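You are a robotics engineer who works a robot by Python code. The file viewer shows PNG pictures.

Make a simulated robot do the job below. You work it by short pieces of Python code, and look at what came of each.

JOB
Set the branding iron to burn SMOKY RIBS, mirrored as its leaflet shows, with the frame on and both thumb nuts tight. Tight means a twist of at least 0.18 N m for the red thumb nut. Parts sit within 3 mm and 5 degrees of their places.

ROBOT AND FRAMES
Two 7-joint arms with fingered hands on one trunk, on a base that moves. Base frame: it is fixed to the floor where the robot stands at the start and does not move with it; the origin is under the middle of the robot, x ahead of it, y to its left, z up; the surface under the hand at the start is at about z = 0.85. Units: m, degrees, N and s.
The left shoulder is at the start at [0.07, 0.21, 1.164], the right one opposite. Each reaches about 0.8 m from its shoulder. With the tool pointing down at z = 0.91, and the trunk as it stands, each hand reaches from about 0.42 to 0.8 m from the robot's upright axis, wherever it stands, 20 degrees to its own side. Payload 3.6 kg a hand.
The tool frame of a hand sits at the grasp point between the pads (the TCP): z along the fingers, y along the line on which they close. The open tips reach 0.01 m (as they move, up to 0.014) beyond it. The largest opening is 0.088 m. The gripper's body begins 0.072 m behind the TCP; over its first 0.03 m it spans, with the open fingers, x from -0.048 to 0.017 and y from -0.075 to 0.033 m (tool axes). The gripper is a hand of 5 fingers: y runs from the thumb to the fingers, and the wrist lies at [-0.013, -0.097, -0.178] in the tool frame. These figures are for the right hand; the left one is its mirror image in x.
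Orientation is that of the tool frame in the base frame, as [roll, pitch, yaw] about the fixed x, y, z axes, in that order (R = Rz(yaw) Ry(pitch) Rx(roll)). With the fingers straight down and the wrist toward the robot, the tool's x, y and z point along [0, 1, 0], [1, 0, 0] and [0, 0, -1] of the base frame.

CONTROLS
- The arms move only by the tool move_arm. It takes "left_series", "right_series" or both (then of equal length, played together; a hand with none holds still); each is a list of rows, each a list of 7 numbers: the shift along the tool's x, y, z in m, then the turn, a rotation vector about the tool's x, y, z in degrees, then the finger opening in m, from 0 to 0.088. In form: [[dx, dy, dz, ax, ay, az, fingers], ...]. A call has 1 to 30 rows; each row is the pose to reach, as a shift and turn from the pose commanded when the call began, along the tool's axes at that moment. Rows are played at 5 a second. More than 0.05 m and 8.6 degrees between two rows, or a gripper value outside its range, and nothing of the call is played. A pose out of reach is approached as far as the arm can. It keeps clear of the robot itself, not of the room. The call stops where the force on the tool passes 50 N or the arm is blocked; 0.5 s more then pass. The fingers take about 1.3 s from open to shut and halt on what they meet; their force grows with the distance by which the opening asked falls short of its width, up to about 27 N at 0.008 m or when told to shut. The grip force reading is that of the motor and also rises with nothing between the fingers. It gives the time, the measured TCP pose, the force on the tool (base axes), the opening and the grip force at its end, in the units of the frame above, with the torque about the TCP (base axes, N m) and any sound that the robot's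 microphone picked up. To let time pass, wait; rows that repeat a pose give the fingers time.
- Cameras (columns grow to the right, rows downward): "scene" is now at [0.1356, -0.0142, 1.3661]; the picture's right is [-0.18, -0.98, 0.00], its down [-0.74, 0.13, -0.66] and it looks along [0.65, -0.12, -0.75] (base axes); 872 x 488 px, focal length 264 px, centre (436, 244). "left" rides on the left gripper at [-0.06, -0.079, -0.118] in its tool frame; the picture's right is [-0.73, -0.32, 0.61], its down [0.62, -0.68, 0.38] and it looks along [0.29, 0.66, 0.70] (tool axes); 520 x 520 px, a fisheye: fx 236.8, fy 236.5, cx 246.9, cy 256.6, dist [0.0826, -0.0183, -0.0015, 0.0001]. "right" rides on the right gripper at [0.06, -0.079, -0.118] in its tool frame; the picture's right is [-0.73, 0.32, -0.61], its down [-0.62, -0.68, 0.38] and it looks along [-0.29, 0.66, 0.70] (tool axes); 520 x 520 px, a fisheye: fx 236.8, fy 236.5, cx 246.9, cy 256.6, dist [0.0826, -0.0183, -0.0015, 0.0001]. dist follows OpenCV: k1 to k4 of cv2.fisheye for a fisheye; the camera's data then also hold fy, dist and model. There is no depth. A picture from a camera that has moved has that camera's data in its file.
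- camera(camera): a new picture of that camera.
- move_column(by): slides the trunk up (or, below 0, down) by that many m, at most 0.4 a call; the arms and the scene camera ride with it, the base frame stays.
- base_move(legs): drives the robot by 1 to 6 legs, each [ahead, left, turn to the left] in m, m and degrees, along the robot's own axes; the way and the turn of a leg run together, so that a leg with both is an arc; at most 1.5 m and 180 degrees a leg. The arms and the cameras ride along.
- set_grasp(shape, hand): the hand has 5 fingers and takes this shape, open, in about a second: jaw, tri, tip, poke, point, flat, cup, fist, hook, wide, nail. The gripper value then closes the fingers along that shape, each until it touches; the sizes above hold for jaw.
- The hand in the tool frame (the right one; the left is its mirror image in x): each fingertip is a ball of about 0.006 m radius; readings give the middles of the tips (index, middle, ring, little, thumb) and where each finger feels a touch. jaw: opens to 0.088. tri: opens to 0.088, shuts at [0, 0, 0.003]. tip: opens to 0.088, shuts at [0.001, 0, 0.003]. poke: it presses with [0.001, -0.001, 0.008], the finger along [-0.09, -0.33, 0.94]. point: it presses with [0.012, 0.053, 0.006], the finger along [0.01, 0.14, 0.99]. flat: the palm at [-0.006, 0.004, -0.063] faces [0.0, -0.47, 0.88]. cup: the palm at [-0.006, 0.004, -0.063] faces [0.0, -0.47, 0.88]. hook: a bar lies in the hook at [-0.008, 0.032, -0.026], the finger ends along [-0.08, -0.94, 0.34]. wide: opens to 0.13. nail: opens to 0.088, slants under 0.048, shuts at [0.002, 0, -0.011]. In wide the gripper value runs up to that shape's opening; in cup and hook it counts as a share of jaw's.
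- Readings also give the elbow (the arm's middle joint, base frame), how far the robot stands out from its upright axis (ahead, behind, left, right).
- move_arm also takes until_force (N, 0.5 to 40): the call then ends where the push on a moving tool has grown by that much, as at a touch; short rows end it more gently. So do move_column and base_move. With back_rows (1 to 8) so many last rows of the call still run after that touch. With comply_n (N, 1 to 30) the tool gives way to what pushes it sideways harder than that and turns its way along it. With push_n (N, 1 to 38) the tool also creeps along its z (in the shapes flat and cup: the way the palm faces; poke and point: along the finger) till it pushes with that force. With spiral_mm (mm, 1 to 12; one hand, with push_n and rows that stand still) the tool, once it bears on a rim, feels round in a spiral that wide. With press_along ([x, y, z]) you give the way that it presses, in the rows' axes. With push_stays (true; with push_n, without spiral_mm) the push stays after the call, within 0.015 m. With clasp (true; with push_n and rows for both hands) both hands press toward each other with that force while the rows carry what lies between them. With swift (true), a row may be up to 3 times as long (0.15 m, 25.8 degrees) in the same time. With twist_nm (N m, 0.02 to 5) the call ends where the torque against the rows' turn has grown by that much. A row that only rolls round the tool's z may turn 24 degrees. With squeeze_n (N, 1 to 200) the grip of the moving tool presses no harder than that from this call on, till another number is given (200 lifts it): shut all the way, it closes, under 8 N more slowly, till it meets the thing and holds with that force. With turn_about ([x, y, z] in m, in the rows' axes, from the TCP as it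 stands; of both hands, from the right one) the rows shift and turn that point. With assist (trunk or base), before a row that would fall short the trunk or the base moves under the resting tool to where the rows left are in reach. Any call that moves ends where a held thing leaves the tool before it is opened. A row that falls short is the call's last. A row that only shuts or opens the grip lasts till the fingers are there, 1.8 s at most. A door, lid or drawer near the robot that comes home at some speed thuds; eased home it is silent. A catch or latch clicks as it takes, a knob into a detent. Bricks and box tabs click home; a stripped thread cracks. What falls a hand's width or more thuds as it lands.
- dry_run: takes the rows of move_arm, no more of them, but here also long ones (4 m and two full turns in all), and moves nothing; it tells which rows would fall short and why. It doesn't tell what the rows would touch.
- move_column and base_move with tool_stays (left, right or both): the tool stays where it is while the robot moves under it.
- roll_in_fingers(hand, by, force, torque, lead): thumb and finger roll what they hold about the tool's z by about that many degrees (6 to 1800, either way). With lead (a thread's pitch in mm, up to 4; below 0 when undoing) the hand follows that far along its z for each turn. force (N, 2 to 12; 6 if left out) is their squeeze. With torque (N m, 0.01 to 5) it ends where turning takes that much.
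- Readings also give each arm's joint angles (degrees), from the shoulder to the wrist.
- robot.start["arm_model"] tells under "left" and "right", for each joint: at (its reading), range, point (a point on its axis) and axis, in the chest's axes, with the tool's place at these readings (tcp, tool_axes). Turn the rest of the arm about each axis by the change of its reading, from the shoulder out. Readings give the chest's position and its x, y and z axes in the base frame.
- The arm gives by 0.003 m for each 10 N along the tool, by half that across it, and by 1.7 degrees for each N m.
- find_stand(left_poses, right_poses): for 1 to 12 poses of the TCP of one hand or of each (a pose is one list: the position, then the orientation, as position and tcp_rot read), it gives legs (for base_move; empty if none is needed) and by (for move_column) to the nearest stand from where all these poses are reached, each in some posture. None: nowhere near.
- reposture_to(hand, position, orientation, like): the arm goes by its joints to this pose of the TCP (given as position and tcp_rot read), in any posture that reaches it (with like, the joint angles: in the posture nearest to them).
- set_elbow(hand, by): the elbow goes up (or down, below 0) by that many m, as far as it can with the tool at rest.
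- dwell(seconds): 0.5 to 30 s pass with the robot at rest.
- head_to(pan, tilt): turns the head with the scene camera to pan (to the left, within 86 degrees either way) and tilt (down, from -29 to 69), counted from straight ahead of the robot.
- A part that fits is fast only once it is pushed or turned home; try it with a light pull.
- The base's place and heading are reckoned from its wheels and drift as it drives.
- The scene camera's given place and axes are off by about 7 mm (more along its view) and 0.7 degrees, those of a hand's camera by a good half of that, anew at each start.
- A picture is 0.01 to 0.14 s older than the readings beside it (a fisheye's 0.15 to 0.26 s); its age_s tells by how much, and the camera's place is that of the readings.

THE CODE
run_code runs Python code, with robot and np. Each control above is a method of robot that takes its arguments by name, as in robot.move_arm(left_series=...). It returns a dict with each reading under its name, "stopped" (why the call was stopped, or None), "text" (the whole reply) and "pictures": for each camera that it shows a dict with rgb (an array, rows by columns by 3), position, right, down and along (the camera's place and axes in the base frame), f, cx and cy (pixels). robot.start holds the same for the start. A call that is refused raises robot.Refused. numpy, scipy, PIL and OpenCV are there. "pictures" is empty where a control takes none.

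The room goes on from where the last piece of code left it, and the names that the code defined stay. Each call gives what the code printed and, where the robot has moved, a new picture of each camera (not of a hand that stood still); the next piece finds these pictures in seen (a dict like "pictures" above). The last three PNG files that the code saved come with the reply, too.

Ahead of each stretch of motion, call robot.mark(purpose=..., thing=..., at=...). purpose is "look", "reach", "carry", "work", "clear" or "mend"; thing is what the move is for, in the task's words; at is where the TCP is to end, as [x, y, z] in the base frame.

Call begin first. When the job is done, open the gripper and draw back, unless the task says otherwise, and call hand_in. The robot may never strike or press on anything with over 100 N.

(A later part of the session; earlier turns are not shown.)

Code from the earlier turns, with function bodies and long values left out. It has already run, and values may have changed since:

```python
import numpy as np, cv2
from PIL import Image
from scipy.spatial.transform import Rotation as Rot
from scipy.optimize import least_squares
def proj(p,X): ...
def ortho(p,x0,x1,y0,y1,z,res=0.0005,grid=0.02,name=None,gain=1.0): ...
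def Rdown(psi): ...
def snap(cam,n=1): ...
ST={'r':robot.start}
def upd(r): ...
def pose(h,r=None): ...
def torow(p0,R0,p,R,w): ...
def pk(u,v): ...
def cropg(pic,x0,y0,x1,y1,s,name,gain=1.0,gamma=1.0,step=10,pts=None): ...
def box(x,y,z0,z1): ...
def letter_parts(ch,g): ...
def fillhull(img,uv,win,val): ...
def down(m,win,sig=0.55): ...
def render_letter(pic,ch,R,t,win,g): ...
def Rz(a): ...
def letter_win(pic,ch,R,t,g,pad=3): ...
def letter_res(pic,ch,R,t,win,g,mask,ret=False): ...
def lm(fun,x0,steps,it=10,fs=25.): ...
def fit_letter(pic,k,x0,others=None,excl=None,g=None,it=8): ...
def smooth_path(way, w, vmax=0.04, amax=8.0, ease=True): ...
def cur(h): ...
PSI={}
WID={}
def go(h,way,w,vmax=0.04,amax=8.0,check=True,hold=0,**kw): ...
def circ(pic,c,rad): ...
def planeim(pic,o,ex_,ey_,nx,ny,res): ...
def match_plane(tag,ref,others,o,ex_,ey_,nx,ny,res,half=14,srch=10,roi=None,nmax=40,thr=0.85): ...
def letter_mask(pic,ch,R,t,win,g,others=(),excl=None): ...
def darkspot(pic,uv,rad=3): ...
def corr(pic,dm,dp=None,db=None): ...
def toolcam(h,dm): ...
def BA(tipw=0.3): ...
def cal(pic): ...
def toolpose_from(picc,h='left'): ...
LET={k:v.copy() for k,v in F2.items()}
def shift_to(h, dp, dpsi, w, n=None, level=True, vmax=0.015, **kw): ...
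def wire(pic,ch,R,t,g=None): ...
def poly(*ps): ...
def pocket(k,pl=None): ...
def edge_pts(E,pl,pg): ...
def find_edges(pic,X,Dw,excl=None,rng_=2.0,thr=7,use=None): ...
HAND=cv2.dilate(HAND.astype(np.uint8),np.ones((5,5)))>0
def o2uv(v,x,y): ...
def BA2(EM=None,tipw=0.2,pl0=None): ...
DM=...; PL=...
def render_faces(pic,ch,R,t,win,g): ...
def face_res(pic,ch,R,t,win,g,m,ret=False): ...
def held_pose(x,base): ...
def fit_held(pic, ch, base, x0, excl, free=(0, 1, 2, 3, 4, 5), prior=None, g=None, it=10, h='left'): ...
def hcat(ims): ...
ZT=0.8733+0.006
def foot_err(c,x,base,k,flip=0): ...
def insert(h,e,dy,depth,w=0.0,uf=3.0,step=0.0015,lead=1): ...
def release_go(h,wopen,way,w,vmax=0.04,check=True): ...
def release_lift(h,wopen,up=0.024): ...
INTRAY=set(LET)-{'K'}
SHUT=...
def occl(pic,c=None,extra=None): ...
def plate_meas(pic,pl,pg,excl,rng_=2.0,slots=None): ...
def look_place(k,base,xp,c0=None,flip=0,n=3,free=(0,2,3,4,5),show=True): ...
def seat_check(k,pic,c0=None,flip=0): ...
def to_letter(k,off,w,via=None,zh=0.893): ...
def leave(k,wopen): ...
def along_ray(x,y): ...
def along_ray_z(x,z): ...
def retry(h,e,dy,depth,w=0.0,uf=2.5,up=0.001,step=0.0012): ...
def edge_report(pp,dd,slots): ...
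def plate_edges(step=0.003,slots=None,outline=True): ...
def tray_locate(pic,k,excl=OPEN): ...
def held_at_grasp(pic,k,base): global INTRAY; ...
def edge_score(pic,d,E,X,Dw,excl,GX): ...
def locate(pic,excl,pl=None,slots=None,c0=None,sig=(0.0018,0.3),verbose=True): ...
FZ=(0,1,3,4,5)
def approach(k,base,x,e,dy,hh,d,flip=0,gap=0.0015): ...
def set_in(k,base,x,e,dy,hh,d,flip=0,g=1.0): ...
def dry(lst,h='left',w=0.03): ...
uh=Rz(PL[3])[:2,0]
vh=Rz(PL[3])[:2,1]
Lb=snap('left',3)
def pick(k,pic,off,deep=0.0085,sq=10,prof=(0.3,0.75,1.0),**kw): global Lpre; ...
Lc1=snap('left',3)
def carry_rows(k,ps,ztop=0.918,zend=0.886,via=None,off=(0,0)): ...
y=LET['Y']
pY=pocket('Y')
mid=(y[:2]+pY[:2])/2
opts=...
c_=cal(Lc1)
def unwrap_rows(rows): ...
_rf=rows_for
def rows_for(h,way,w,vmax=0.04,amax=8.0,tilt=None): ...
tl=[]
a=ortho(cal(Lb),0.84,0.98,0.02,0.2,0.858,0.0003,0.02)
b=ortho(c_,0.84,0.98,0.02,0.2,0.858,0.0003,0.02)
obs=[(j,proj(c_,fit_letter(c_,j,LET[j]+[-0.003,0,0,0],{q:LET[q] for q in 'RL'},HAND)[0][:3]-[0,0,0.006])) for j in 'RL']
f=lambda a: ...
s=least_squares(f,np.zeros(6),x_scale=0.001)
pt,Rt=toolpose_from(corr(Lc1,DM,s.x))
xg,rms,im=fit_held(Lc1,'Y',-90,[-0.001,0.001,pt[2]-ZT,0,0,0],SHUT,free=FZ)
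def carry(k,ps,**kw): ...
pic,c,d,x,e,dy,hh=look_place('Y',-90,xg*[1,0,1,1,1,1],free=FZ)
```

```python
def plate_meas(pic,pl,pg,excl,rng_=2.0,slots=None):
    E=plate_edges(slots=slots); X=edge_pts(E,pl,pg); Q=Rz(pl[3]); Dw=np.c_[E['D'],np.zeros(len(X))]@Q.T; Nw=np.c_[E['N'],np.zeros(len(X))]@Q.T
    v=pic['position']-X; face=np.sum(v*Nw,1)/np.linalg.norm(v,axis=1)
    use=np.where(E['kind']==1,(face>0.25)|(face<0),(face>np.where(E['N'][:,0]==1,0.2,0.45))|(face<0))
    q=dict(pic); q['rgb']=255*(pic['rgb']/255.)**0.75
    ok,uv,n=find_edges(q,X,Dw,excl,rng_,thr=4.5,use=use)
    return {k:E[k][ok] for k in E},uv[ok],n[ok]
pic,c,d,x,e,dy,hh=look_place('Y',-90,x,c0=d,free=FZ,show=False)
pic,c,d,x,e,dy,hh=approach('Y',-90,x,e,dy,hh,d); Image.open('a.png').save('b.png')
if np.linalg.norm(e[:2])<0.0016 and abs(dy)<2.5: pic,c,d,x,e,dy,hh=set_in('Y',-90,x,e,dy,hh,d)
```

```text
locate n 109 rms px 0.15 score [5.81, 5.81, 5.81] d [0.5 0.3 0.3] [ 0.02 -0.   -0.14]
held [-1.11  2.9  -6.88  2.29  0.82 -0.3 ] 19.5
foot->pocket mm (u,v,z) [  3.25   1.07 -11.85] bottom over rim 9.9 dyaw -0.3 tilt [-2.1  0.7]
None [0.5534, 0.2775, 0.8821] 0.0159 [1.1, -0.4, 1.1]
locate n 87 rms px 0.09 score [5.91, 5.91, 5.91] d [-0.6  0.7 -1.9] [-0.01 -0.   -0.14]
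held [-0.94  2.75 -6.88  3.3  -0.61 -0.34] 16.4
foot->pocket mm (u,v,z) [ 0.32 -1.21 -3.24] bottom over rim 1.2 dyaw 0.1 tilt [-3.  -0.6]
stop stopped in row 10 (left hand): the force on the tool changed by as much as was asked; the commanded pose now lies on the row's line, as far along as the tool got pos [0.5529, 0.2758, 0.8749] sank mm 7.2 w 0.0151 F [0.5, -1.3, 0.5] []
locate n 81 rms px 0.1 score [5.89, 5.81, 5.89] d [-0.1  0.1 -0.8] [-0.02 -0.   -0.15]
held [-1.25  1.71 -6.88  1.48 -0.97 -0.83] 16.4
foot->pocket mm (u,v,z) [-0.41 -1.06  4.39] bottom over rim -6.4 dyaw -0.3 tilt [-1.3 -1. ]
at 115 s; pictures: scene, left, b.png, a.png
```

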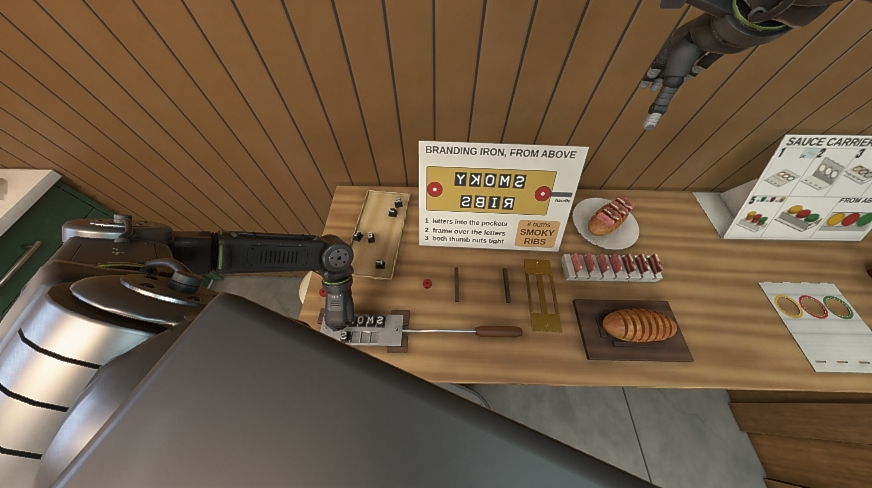

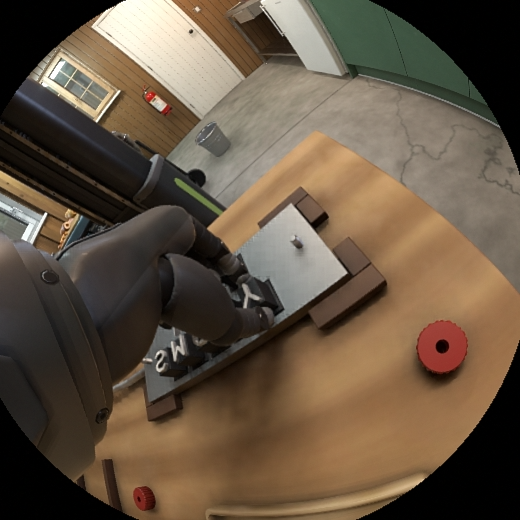

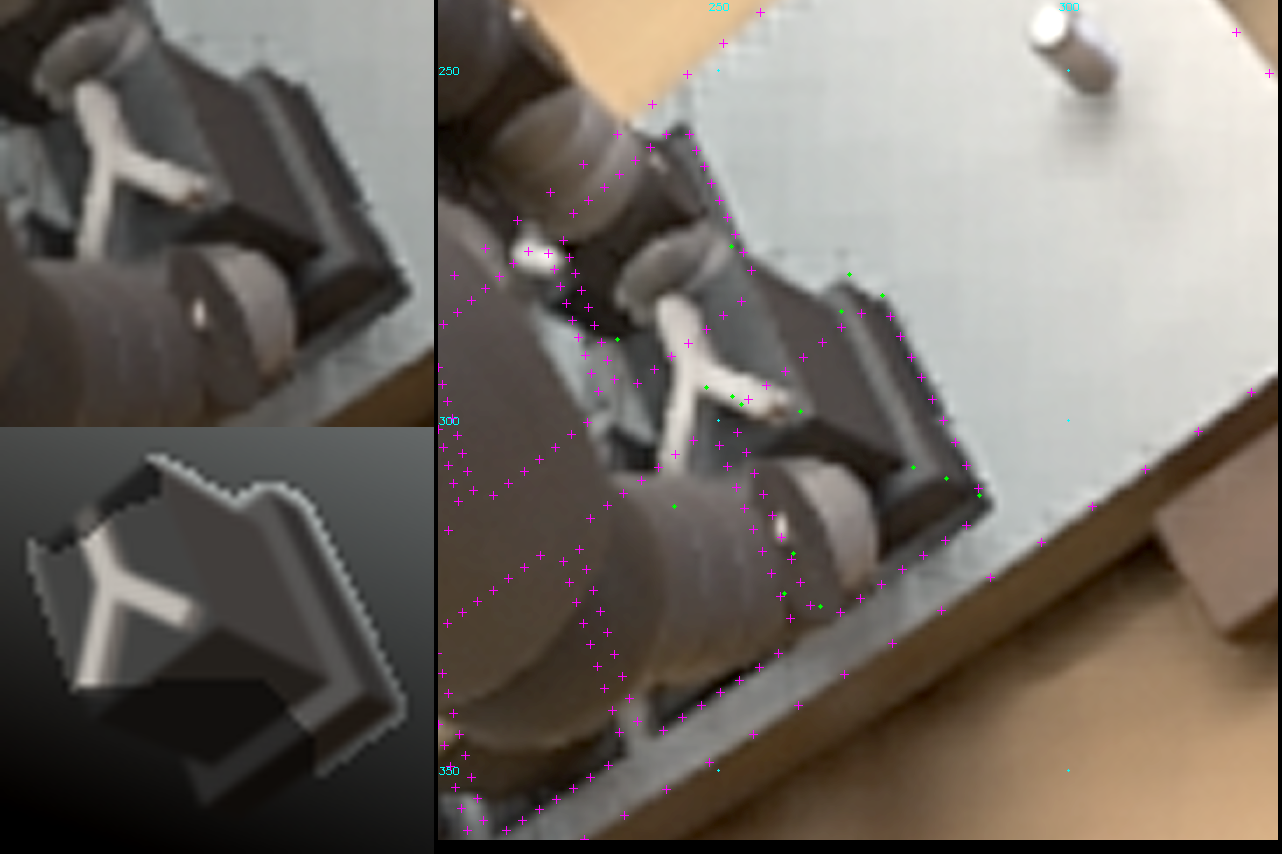

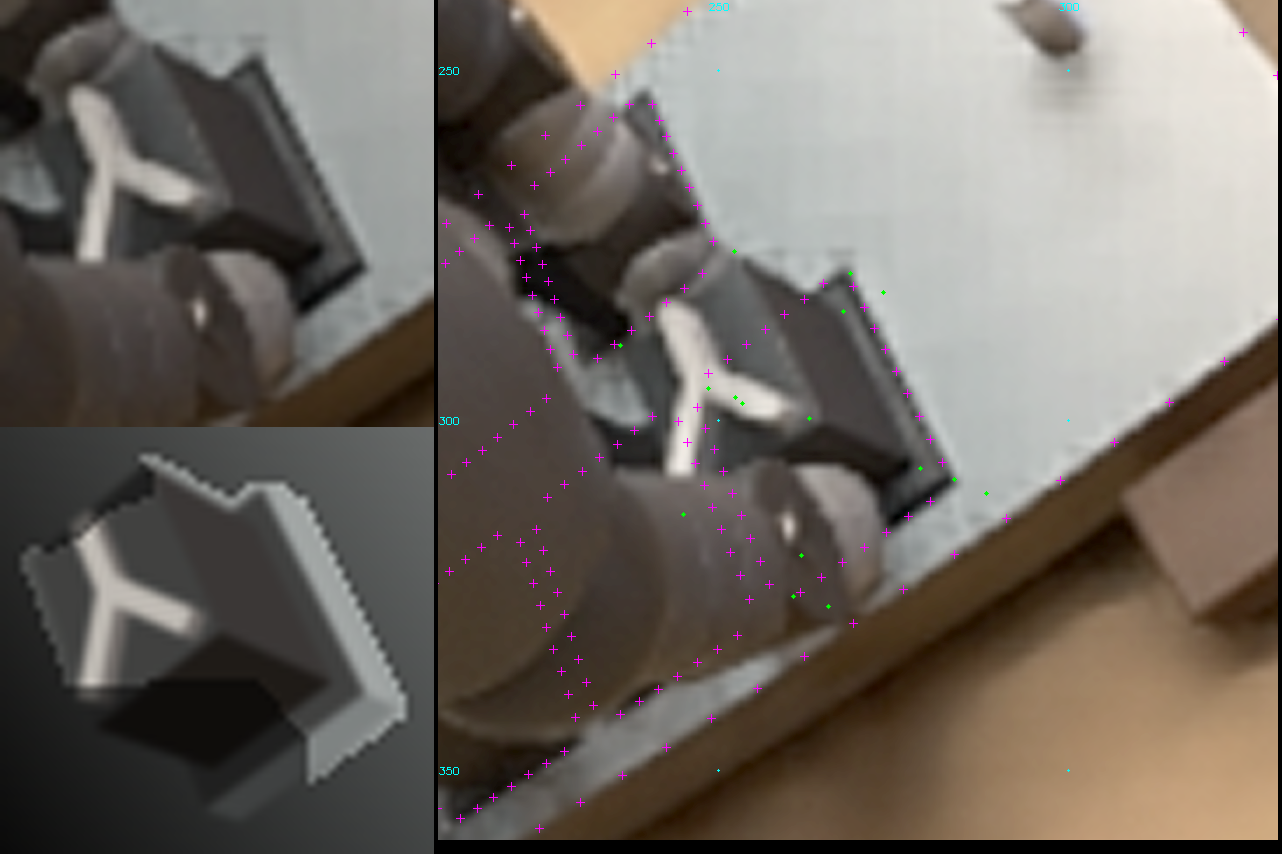

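```python
a=leave('Y',0.030); Image.fromarray(a).save('b.png')
def Rd(ps,tl=0): return Rdown(ps)@Rot.from_euler('y',tl,degrees=True).as_matrix()
def path5(h,way,w,vmax=0.04,amax=8.0,pre=None,hold=1):
    # way rows: x,y,z,psi,tilt ; the first row is the start
    from scipy.interpolate import PchipInterpolator
    way=np.array(way,float); p0,R0=pose(h)
    def cost(A): d=np.diff(A,axis=0); return np.maximum(np.linalg.norm(d[:,:3],axis=1)/vmax,np.hypot(d[:,3],d[:,4])/amax)
    s=np.r_[0,np.cumsum(np.maximum(cost(way),0.6))]; f=PchipInterpolator(s,np.c_[way,w]); ss=np.linspace(0,s[-1],600); c=np.r_[0,np.cumsum(cost(f(ss))+1e-6)]; T=c[-1]
    n=int(np.ceil(T+1.2)); inc=np.ones(n); inc[0]=0.5; inc[-1]=0.3; D=f(np.interp(np.cumsum(inc)/inc.sum()*T,c,ss))
    rows=(pre or [])+[torow(p0,R0,d[:3],Rd(d[3],d[4]),np.clip(d[5],0,0.088)) for d in D]
    rows+=[list(rows[-1])]*min(hold,30-len(rows))
    return unwrap_rows(rows),D
def run(h,rows,D,**kw):
    t=robot.dry_run(**{h+'_series':rows})['text'].split('\n')[0]
    if 'every row is in reach' not in t: raise RuntimeError(t)
    r=upd(robot.move_arm(**{h+'_series':rows},**kw)); PSI[h]=D[-1,3]; WID[h]=float(np.clip(D[-1,5],0,0.088))
    print(len(rows),'rows',r['stopped'],r[h+'_position'],r[h+'_tcp_rot'],'w',r[h+'_width'],'F',r[h+'_ft_force'],'q',r[h+'_joint angles']); return r
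R_=LET['R']; psR=R_[3]-90-2; c_=cur('left'); c_[3]=PSI['left']; TL=-15
way=[[*c_,0],[*(c_[:2]+0.012*uh),0.914,c_[3]+6,0],[*(R_[:2]-0.16*uh+0.045*vh),0.915,-62,TL*0.8],[*(R_[:2]-0.03*uh+0.012*vh),0.908,psR-8,TL],[*R_[:2],0.894,psR,TL]]
rowsR,DR=path5('left',way,[0.030,0.030,0.025,0.025,0.025],amax=8.4); print(len(rowsR),robot.dry_run(left_series=rowsR[:30])['text'].split('\n')[0])
Q=Rz(PL[3])
for d_ in DR[-10:]: print((Q.T@(d_[:3]+Rd(d_[3],d_[4])@np.array([-0.06,-0.079,-0.118]))).round(3),d_[3:5].round(0))
pR=pocket('R'); print(dry([(0.68,0.21,0.915,0,Rd(-100,-8)),(*R_[:2],0.9,0,Rd(psR,TL)),(*R_[:2],0.873,0,Rd(psR,TL)),(*R_[:2],0.915,0,Rd(psR,TL)),(*pR[:2],0.915,0,Rd(-104,TL)),(*pR[:2],0.873,0,Rd(-104,TL))]))
```

```text
stop None [0.5541, 0.2755, 0.899] 0.0305
locate n 100 rms px 0.18 score [5.8, 5.74] d [-0.4 -0.4 -0.7] [-0.05 -0.01 -0.27]
25 every row is in reach
[0.603 0.403 1.042] [-74. -11.]
[0.615 0.388 1.043] [-65. -12.]
[0.629 0.373 1.043] [-57. -12.]
[0.646 0.358 1.043] [-49. -13.]
[0.665 0.343 1.043] [-40. -14.]
[0.687 0.326 1.042] [-32. -14.]
[0.712 0.309 1.041] [-24. -15.]
[0.74  0.29  1.038] [-15. -15.]
[0.774 0.268 1.029] [ -7. -15.]
[0.786 0.261 1.024] [ -4. -15.]
left hand would fall short: row 2, 3, 4, 5 (row 2: joint 6, 7 at its end (1 is at the shoulder); short by 0.126 m and 125.0 degrees; another posture of the arm reaches the last pose; with assist the robot looks for a place from which the rows are in reach)
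at 117 s; pictures: scene, left, b.png
```

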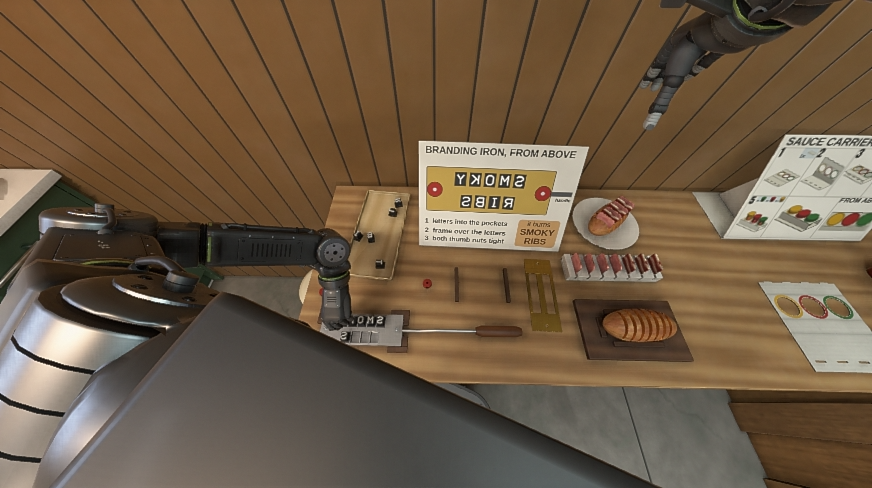

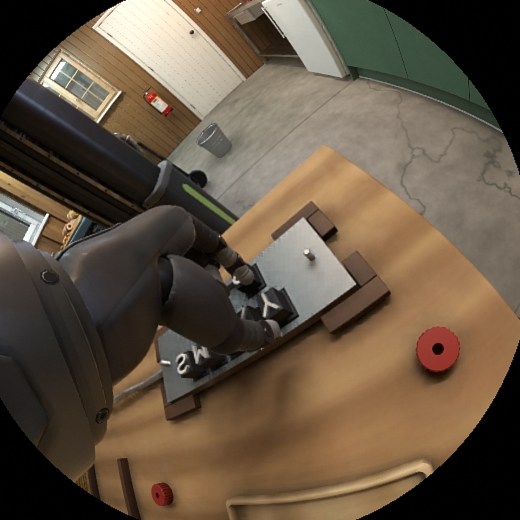

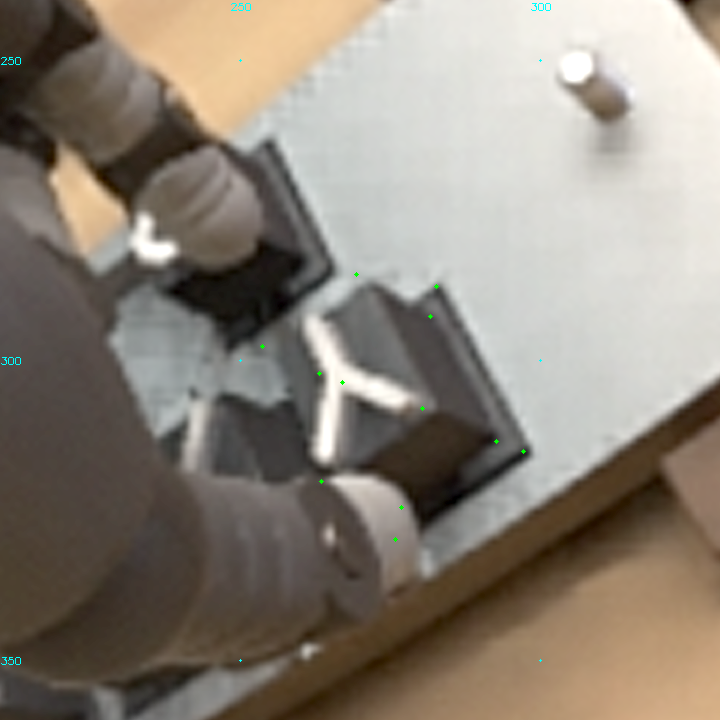

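```python
def dry(lst,h='left',w=0.03):
    p0,R0=pose(h); rows=unwrap_rows([torow(p0,R0,np.array(t_[:3]),t_[4] if len(t_)>4 else Rdown(t_[3]),w) for t_ in lst])
    return robot.dry_run(**{h+'_series':rows})['text'].split('\n')[0]
t=dry([(0.68,0.21,0.915,0,Rd(-100,-8)),(*R_[:2],0.9,0,Rd(psR,TL)),(*R_[:2],0.873,0,Rd(psR,TL)),(*R_[:2],0.915,0,Rd(psR,TL)),(*pR[:2],0.915,0,Rd(-104,TL)),(*pR[:2],0.873,0,Rd(-104,TL))]); print(t)
assert 'every row' in t
robot.mark(purpose='reach',thing='letter R',at=[float(R_[0]),float(R_[1]),0.873])
r=run('left',rowsR,DR)
Lb=snap('left',3); cropg(Lb,200,220,360,380,5,'a.png',gain=1.3,gamma=0.7,step=50)
Ss=snap('scene',2); cropg(Ss,320,130,460,240,8,'b.png',step=50);
```

```text
every row is in reach
25 rows None [0.9077, 0.0823, 0.8957] [-179.8, 15.2, 85.5] w 0.0252 F [0.2, 0.4, 0.0] q [34.7, 42.6, -52.5, 62.7, 30.4, -35.0, 67.0]
at 122 s; pictures: scene, left, a.png, b.png
```

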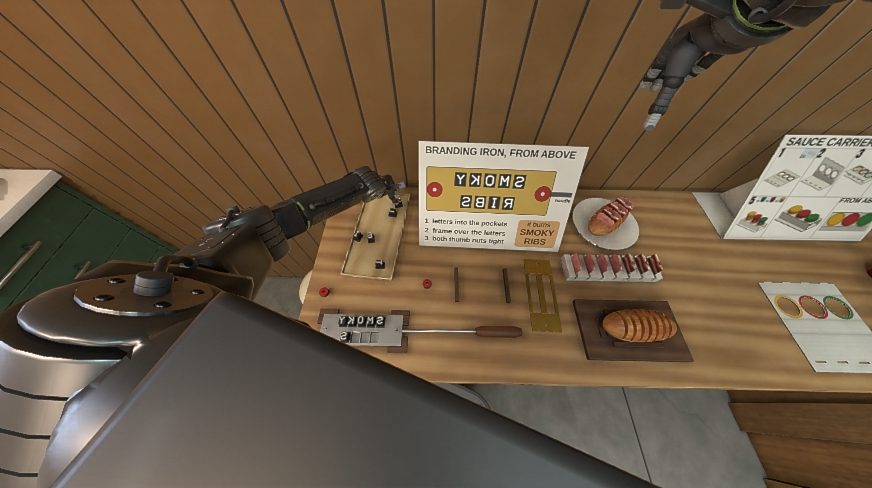

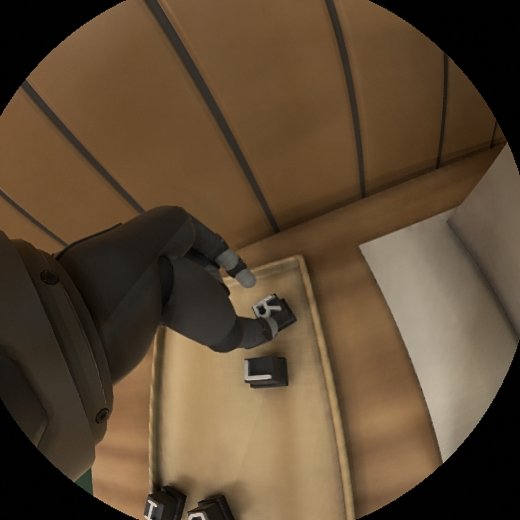

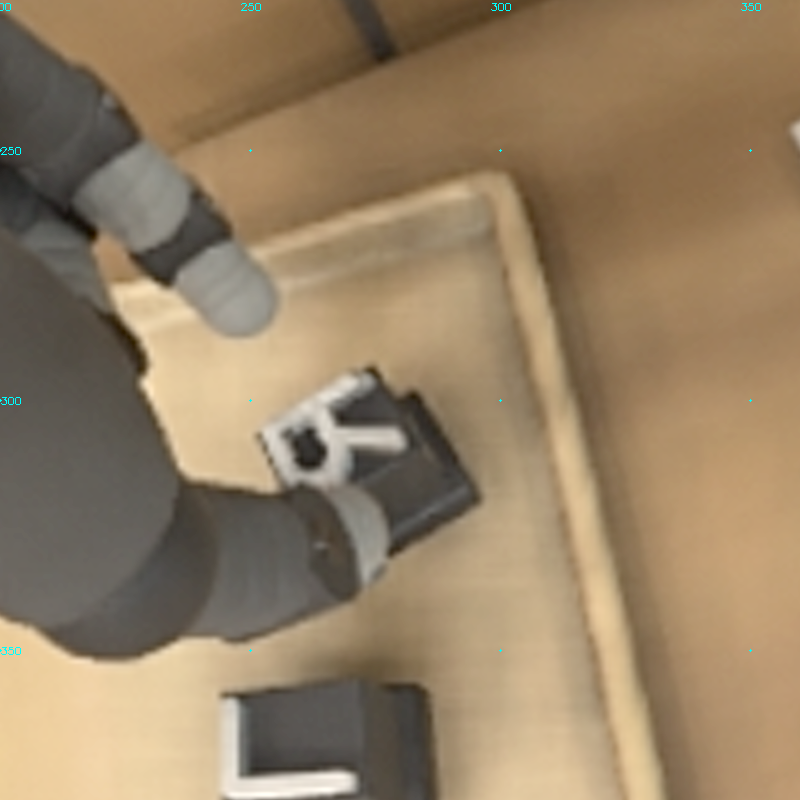

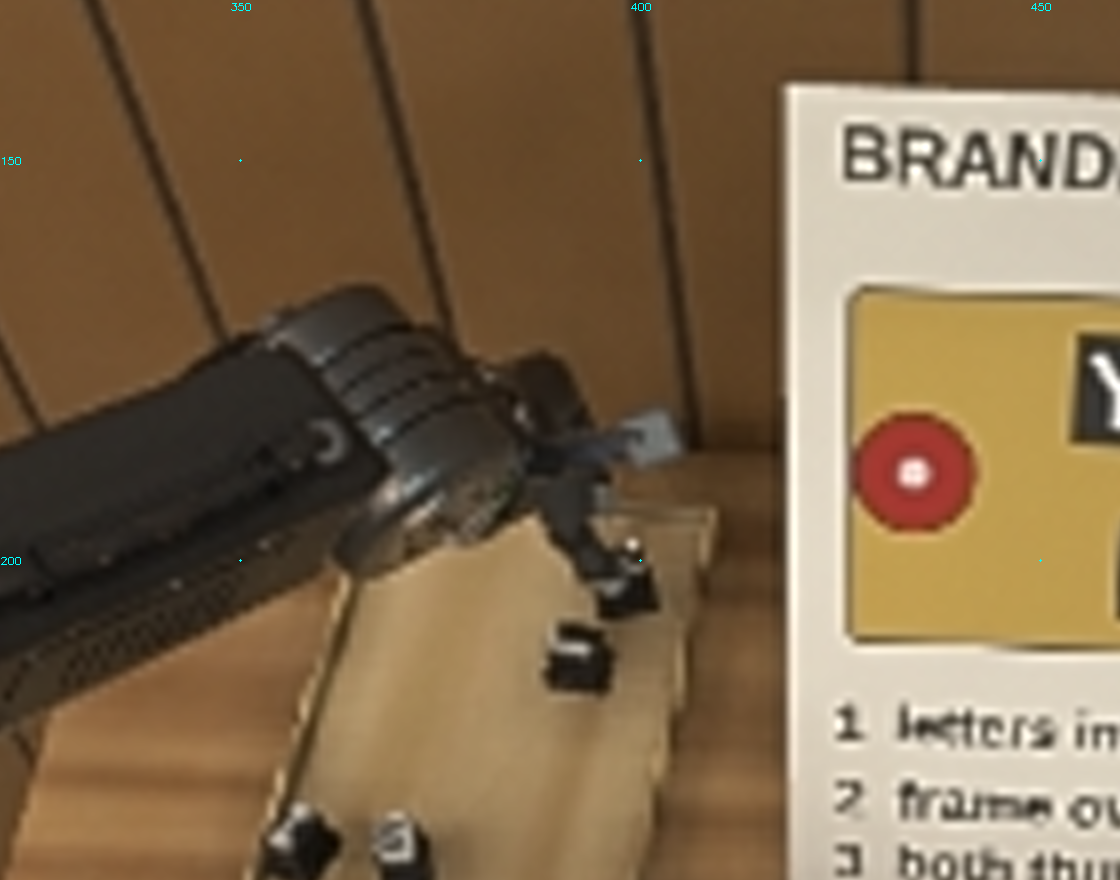

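```python
TL=-10
c,xr=tray_locate(Lb,'R'); pt,Rt=toolpose_from(c); ps=(xr[3]+LET['R'][3])/2-90; Rg=Rd(ps,TL); deep=0.007
tgt=np.array([xr[0],xr[1],ZT-deep-0.003])-Rg@np.array([-0.0004,-0.0006,0.003]); dp=tgt-pt; rv=Rot.from_matrix(Rt.T@Rg).as_rotvec(degrees=True); print(xr,dp,rv)
p0,R0=pose('left'); rows=[[*map(float,R0.T@(dp*[1,1,s])),*map(float,rv*t_),0.025] for s,t_ in ((0.25,0.7),(0.7,1),(1,1),(1,1))]
r=upd(robot.move_arm(left_series=rows)); PSI['left']=ps; print(r['stopped'],r['left_position'],r['left_ft_force'],r.get('left_touch'))
Lpre=snap('left',1)
r=upd(robot.move_arm(left_series=[[0,0,0,0,0,0,0.0]],squeeze_n=10)); WID['left']=0.0; print('w',r['left_width'],'touch',r['left_touch'],r['left_ft_force'])
Lc1=snap('left',3); INTRAY=INTRAY-{'R'}; c,_=tray_locate(Lc1,None,HAND); pt,Rt=toolpose_from(c); t0=Rt.T@(np.array([xr[0],xr[1],ZT])-pt); print(t0)
xg,rms,im=fit_held(Lc1,'R',0,[*t0,0,-TL,0],SHUT,free=FZ); print(xg*[1e3,1e3,1e3,1,1,1],rms)
assert 0.008<r['left_width']<0.016 and abs(xg[0])<0.004 and np.abs(xg[3:]-[0,-TL,0]).max()<5
pR=pocket('R'); c_=cur('left'); psP=PL[3]-90; p0,R0=pose('left')
pre=[[*map(float,R0.T@np.array([0,0,z])),0,0,0,0.0] for z in (0.003,0.010,0.022)]
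dd=(pR[:2]-c_[:2])/np.linalg.norm(pR[:2]-c_[:2])
way=[[*c_[:2],c_[2]+0.022,c_[3],TL],[*(c_[:2]+0.012*dd+0.003*vh),0.918,c_[3]-6,TL],[*(pR[:2]-0.01*dd),0.917,psP+5,TL],[*pR[:2],0.890,psP,TL]]
rows,D=path5('left',way,[0]*4,vmax=0.033,pre=pre)
robot.mark(purpose='carry',thing='letter R',at=[float(pR[0]),float(pR[1]),0.874])
r=run('left',rows,D)
pic,c,d,x,e,dy,hh=look_place('R',0,xg,free=FZ)
Image.fromarray(hcat([cropg(q,225,265,300,340,6,None,gain=1.3,gamma=0.7) for q in (Lpre,Lc1,pic)])).save('b.png')
```

```text
tray d [ 1.6  0.4 -0.1] [ 0.01 -0.03  0.03] [('L', [-1.9, -0.3, -0.4], 12.6), ('R', [-1.7, -0.6, 0.8], 9.9)]
[ 0.9068  0.0798  0.8793 88.3362] [-0.0008 -0.0026 -0.0223] [-0.5795  5.2232 -2.3466]
None [0.9073, 0.0791, 0.8724] [0.7, 0.3, -0.6] None
w 0.0094 touch [[0.0002, 0.0091, 0.0029], None, None, None, [0.0008, -0.0071, 0.0029]] [-0.1, -0.6, -0.8]
tray d [2.2 0.2 0.5] [ 0.01 -0.03 -0.05] [('L', [-2.6, -0.5, -0.4], 12.1)]
[-0.0008 -0.0015 -0.0078]
[-0.8847  1.3682 -7.7853  1.1316  9.7208  2.2963] 11.869031075223655
21 rows None [0.4928, 0.2053, 0.8892] [180.0, 10.3, -14.4] w 0.011 F [0.2, -0.6, 0.0] q [39.7, 76.4, -109.3, 118.8, 74.9, -9.1, -35.7]
locate n 74 rms px 0.16 score [5.43, 5.43] d [-0.5 -0.2 -0.8] [ 0.02  0.01 -0.18]
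held [-1.69  1.8  -7.79  2.67 10.68 -0.9 ] 14.2
foot->pocket mm (u,v,z) [  3.19   1.95 -11.39] bottom over rim 9.4 dyaw -0.3 tilt [-0.6 -2.7]
at 131 s; pictures: scene, left, a.png, b.png
```

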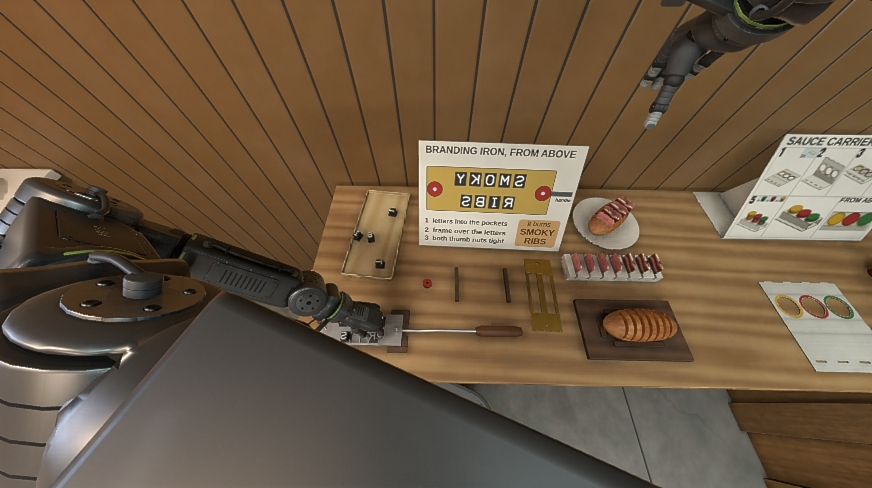

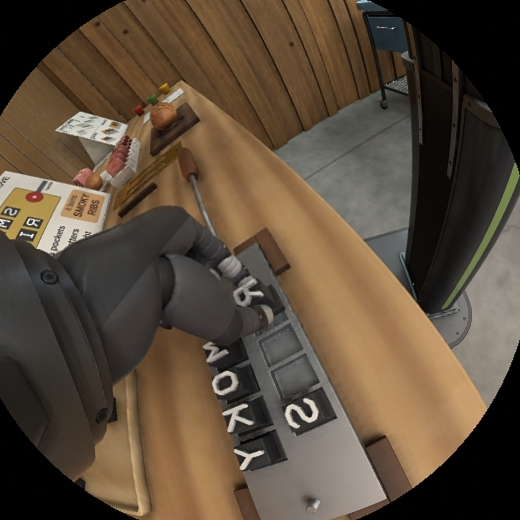

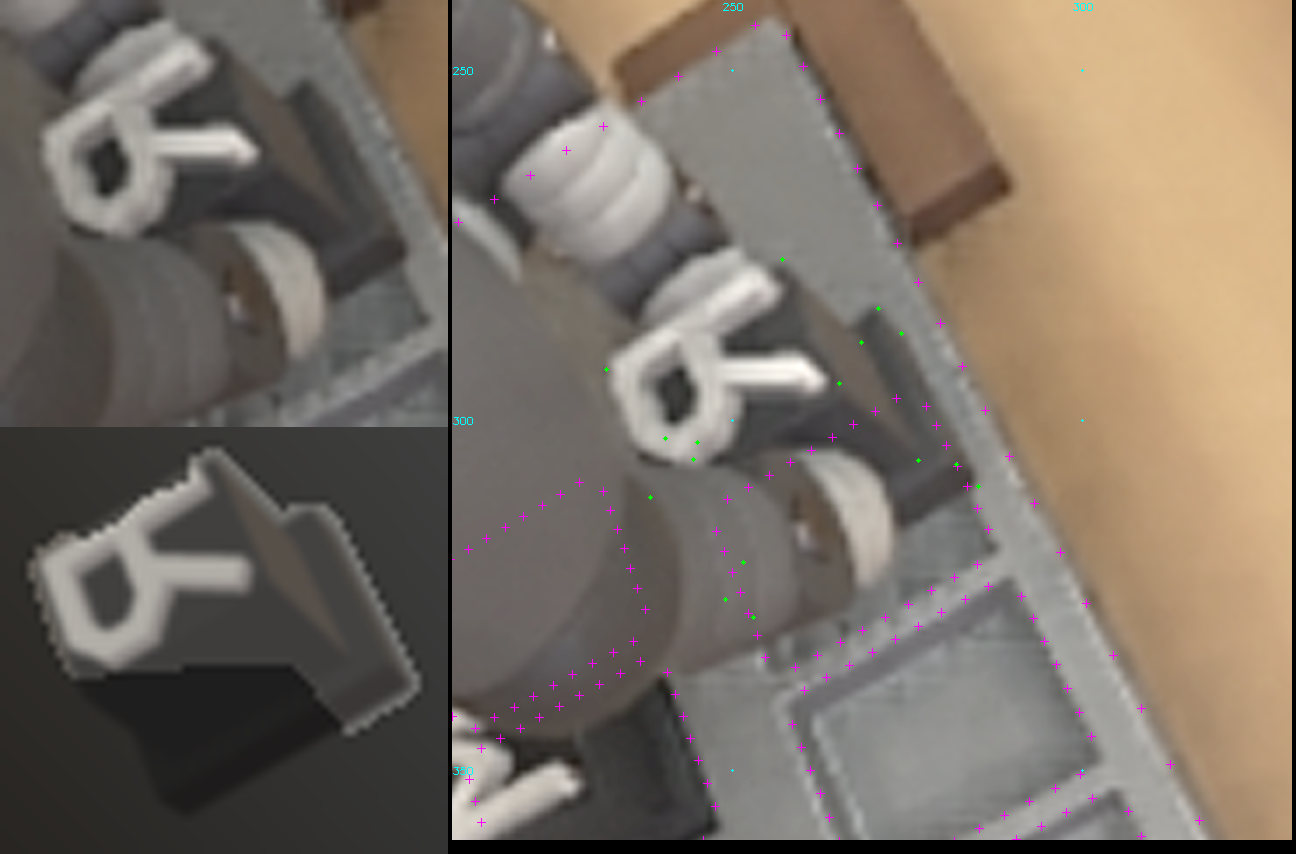

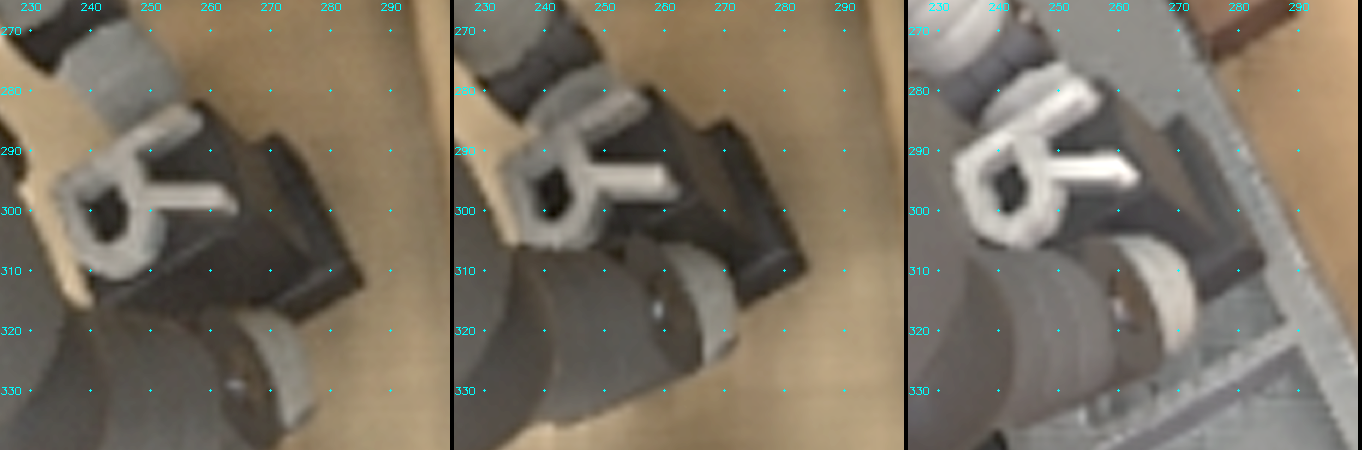

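```python
pic,c,d,x,e,dy,hh=approach('R',0,x,e,dy,hh,d); Image.open('a.png').save('b.png')
if np.linalg.norm(e[:2])<0.0016 and abs(dy)<2.5: pic,c,d,x,e,dy,hh=set_in('R',0,x,e,dy,hh,d); print(ST['r']['left_touch'])
```

```text
None [0.4966, 0.207, 0.8817] 0.011 [0.0, -0.1, -0.3]
locate n 78 rms px 0.16 score [5.23, 5.23, 5.23] d [ 0.  -1.   1.1] [ 0.09 -0.01 -0.27]
held [-1.69  1.77 -7.79  3.62 10.42 -1.18] 15.1
foot->pocket mm (u,v,z) [-1.2  -1.04 -4.62] bottom over rim 2.6 dyaw -0.5 tilt [-0.7 -3.6]
stop stopped in row 12 (left hand): the force on the tool changed by as much as was asked; the commanded pose now lies on the row's line, as far along as the tool got pos [0.4959, 0.2071, 0.873] sank mm 8.7 w 0.0098 F [-0.6, -0.5, -1.0] []
locate n 67 rms px 0.2 score [5.25, 5.25, 5.25] d [-0.4 -0.6  0.3] [ 0.07 -0.05 -0.26]
held [-1.94  0.37 -7.79 -0.62 10.89  1.24] 13.6
foot->pocket mm (u,v,z) [-0.55  0.23  4.53] bottom over rim -6.5 dyaw 1.5 tilt [-1.1  0.8]
[[-0.0007, 0.0082, 0.0032], None, None, None, [-0.0002, -0.0078, 0.0035]]
at 135 s; pictures: scene, left, b.png, a.png
```

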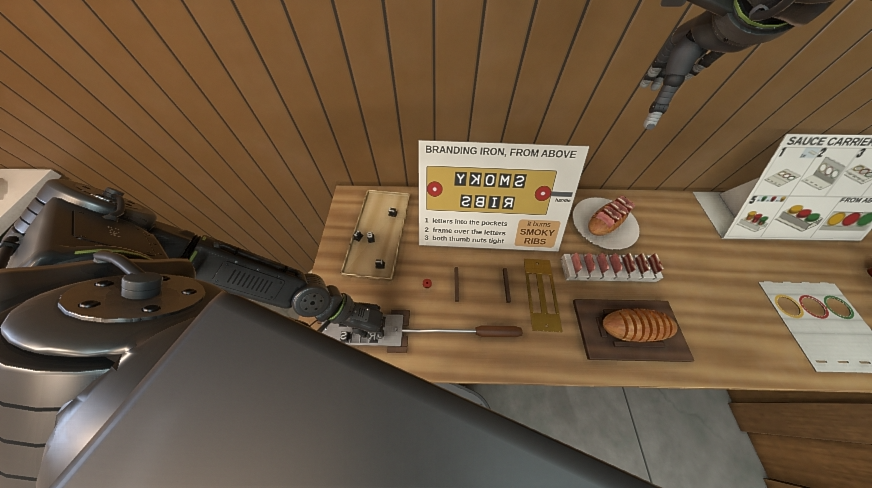

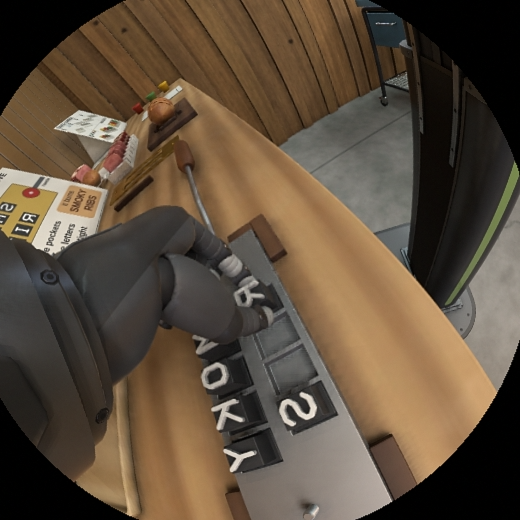

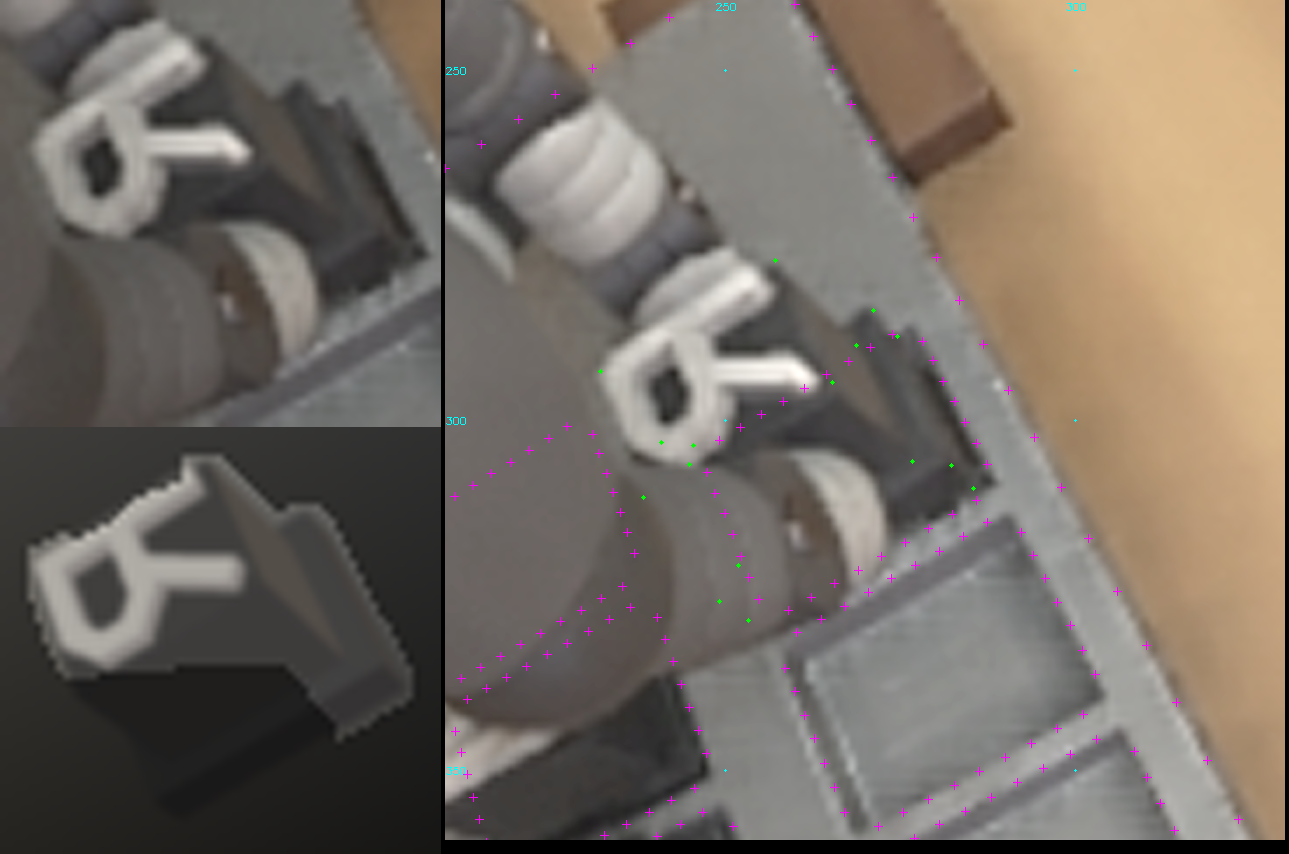

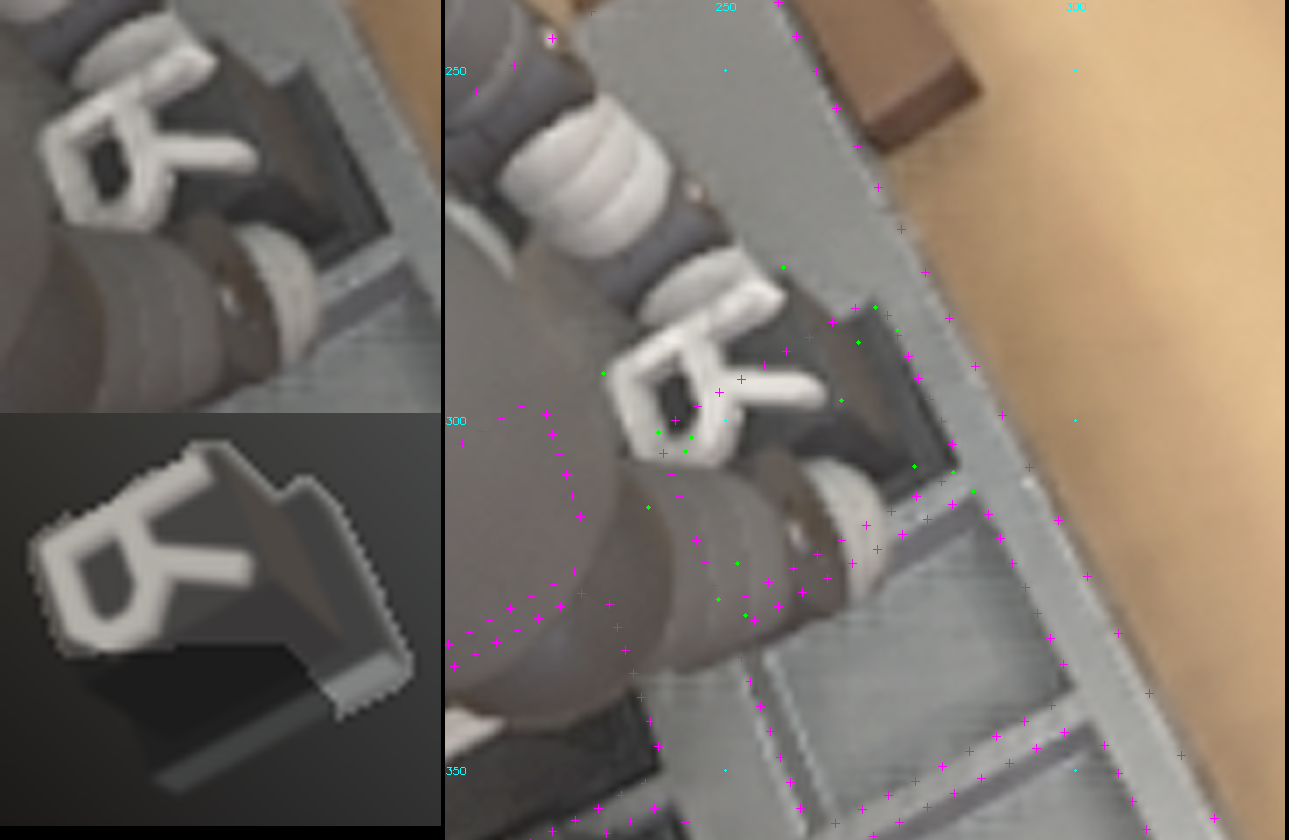

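```python
a=leave('R',0.024); Image.fromarray(a).save('b.png')
B_=LET['B']; pB=pocket('B'); c_=cur('left'); c_[3]=PSI['left']; dd=(B_[:2]-c_[:2])/np.linalg.norm(B_[:2]-c_[:2])
print(dry([(*B_[:2],0.91,B_[3]),(*B_[:2],0.872,B_[3]),(*B_[:2],0.915,B_[3]),(*pB[:2],0.915,-14),(*pB[:2],0.874,-14)]))
rows,D=path5('left',[[*c_,TL],[*(c_[:2]+0.012*dd),0.913,c_[3]+6,TL*0.9],[*(B_[:2]-0.012*dd),0.910,B_[3]-6,0],[*B_[:2],0.893,B_[3],0]],[0.024,0.024,0.029,0.029])
robot.mark(purpose='reach',thing='letter B',at=[float(B_[0]),float(B_[1]),0.872])
r=run('left',rows,D)
Lb=snap('left',3); cropg(Lb,200,220,360,380,5,'a.png',gain=1.3,gamma=0.7,step=50);
```

```text
stop None [0.497, 0.2068, 0.8978] 0.0239
locate n 90 rms px 0.17 score [5.3, 5.3] d [-0.6 -1.  -1.1] [ 0.07 -0.01 -0.05]
every row is in reach
16 rows None [0.789, 0.1855, 0.8926] [-179.8, -0.1, 92.2] w 0.0271 F [1.1, 0.2, -0.5] q [7.7, 54.2, -39.4, 98.0, 9.0, -62.1, 84.3]
at 140 s; pictures: scene, left, b.png, a.png
```

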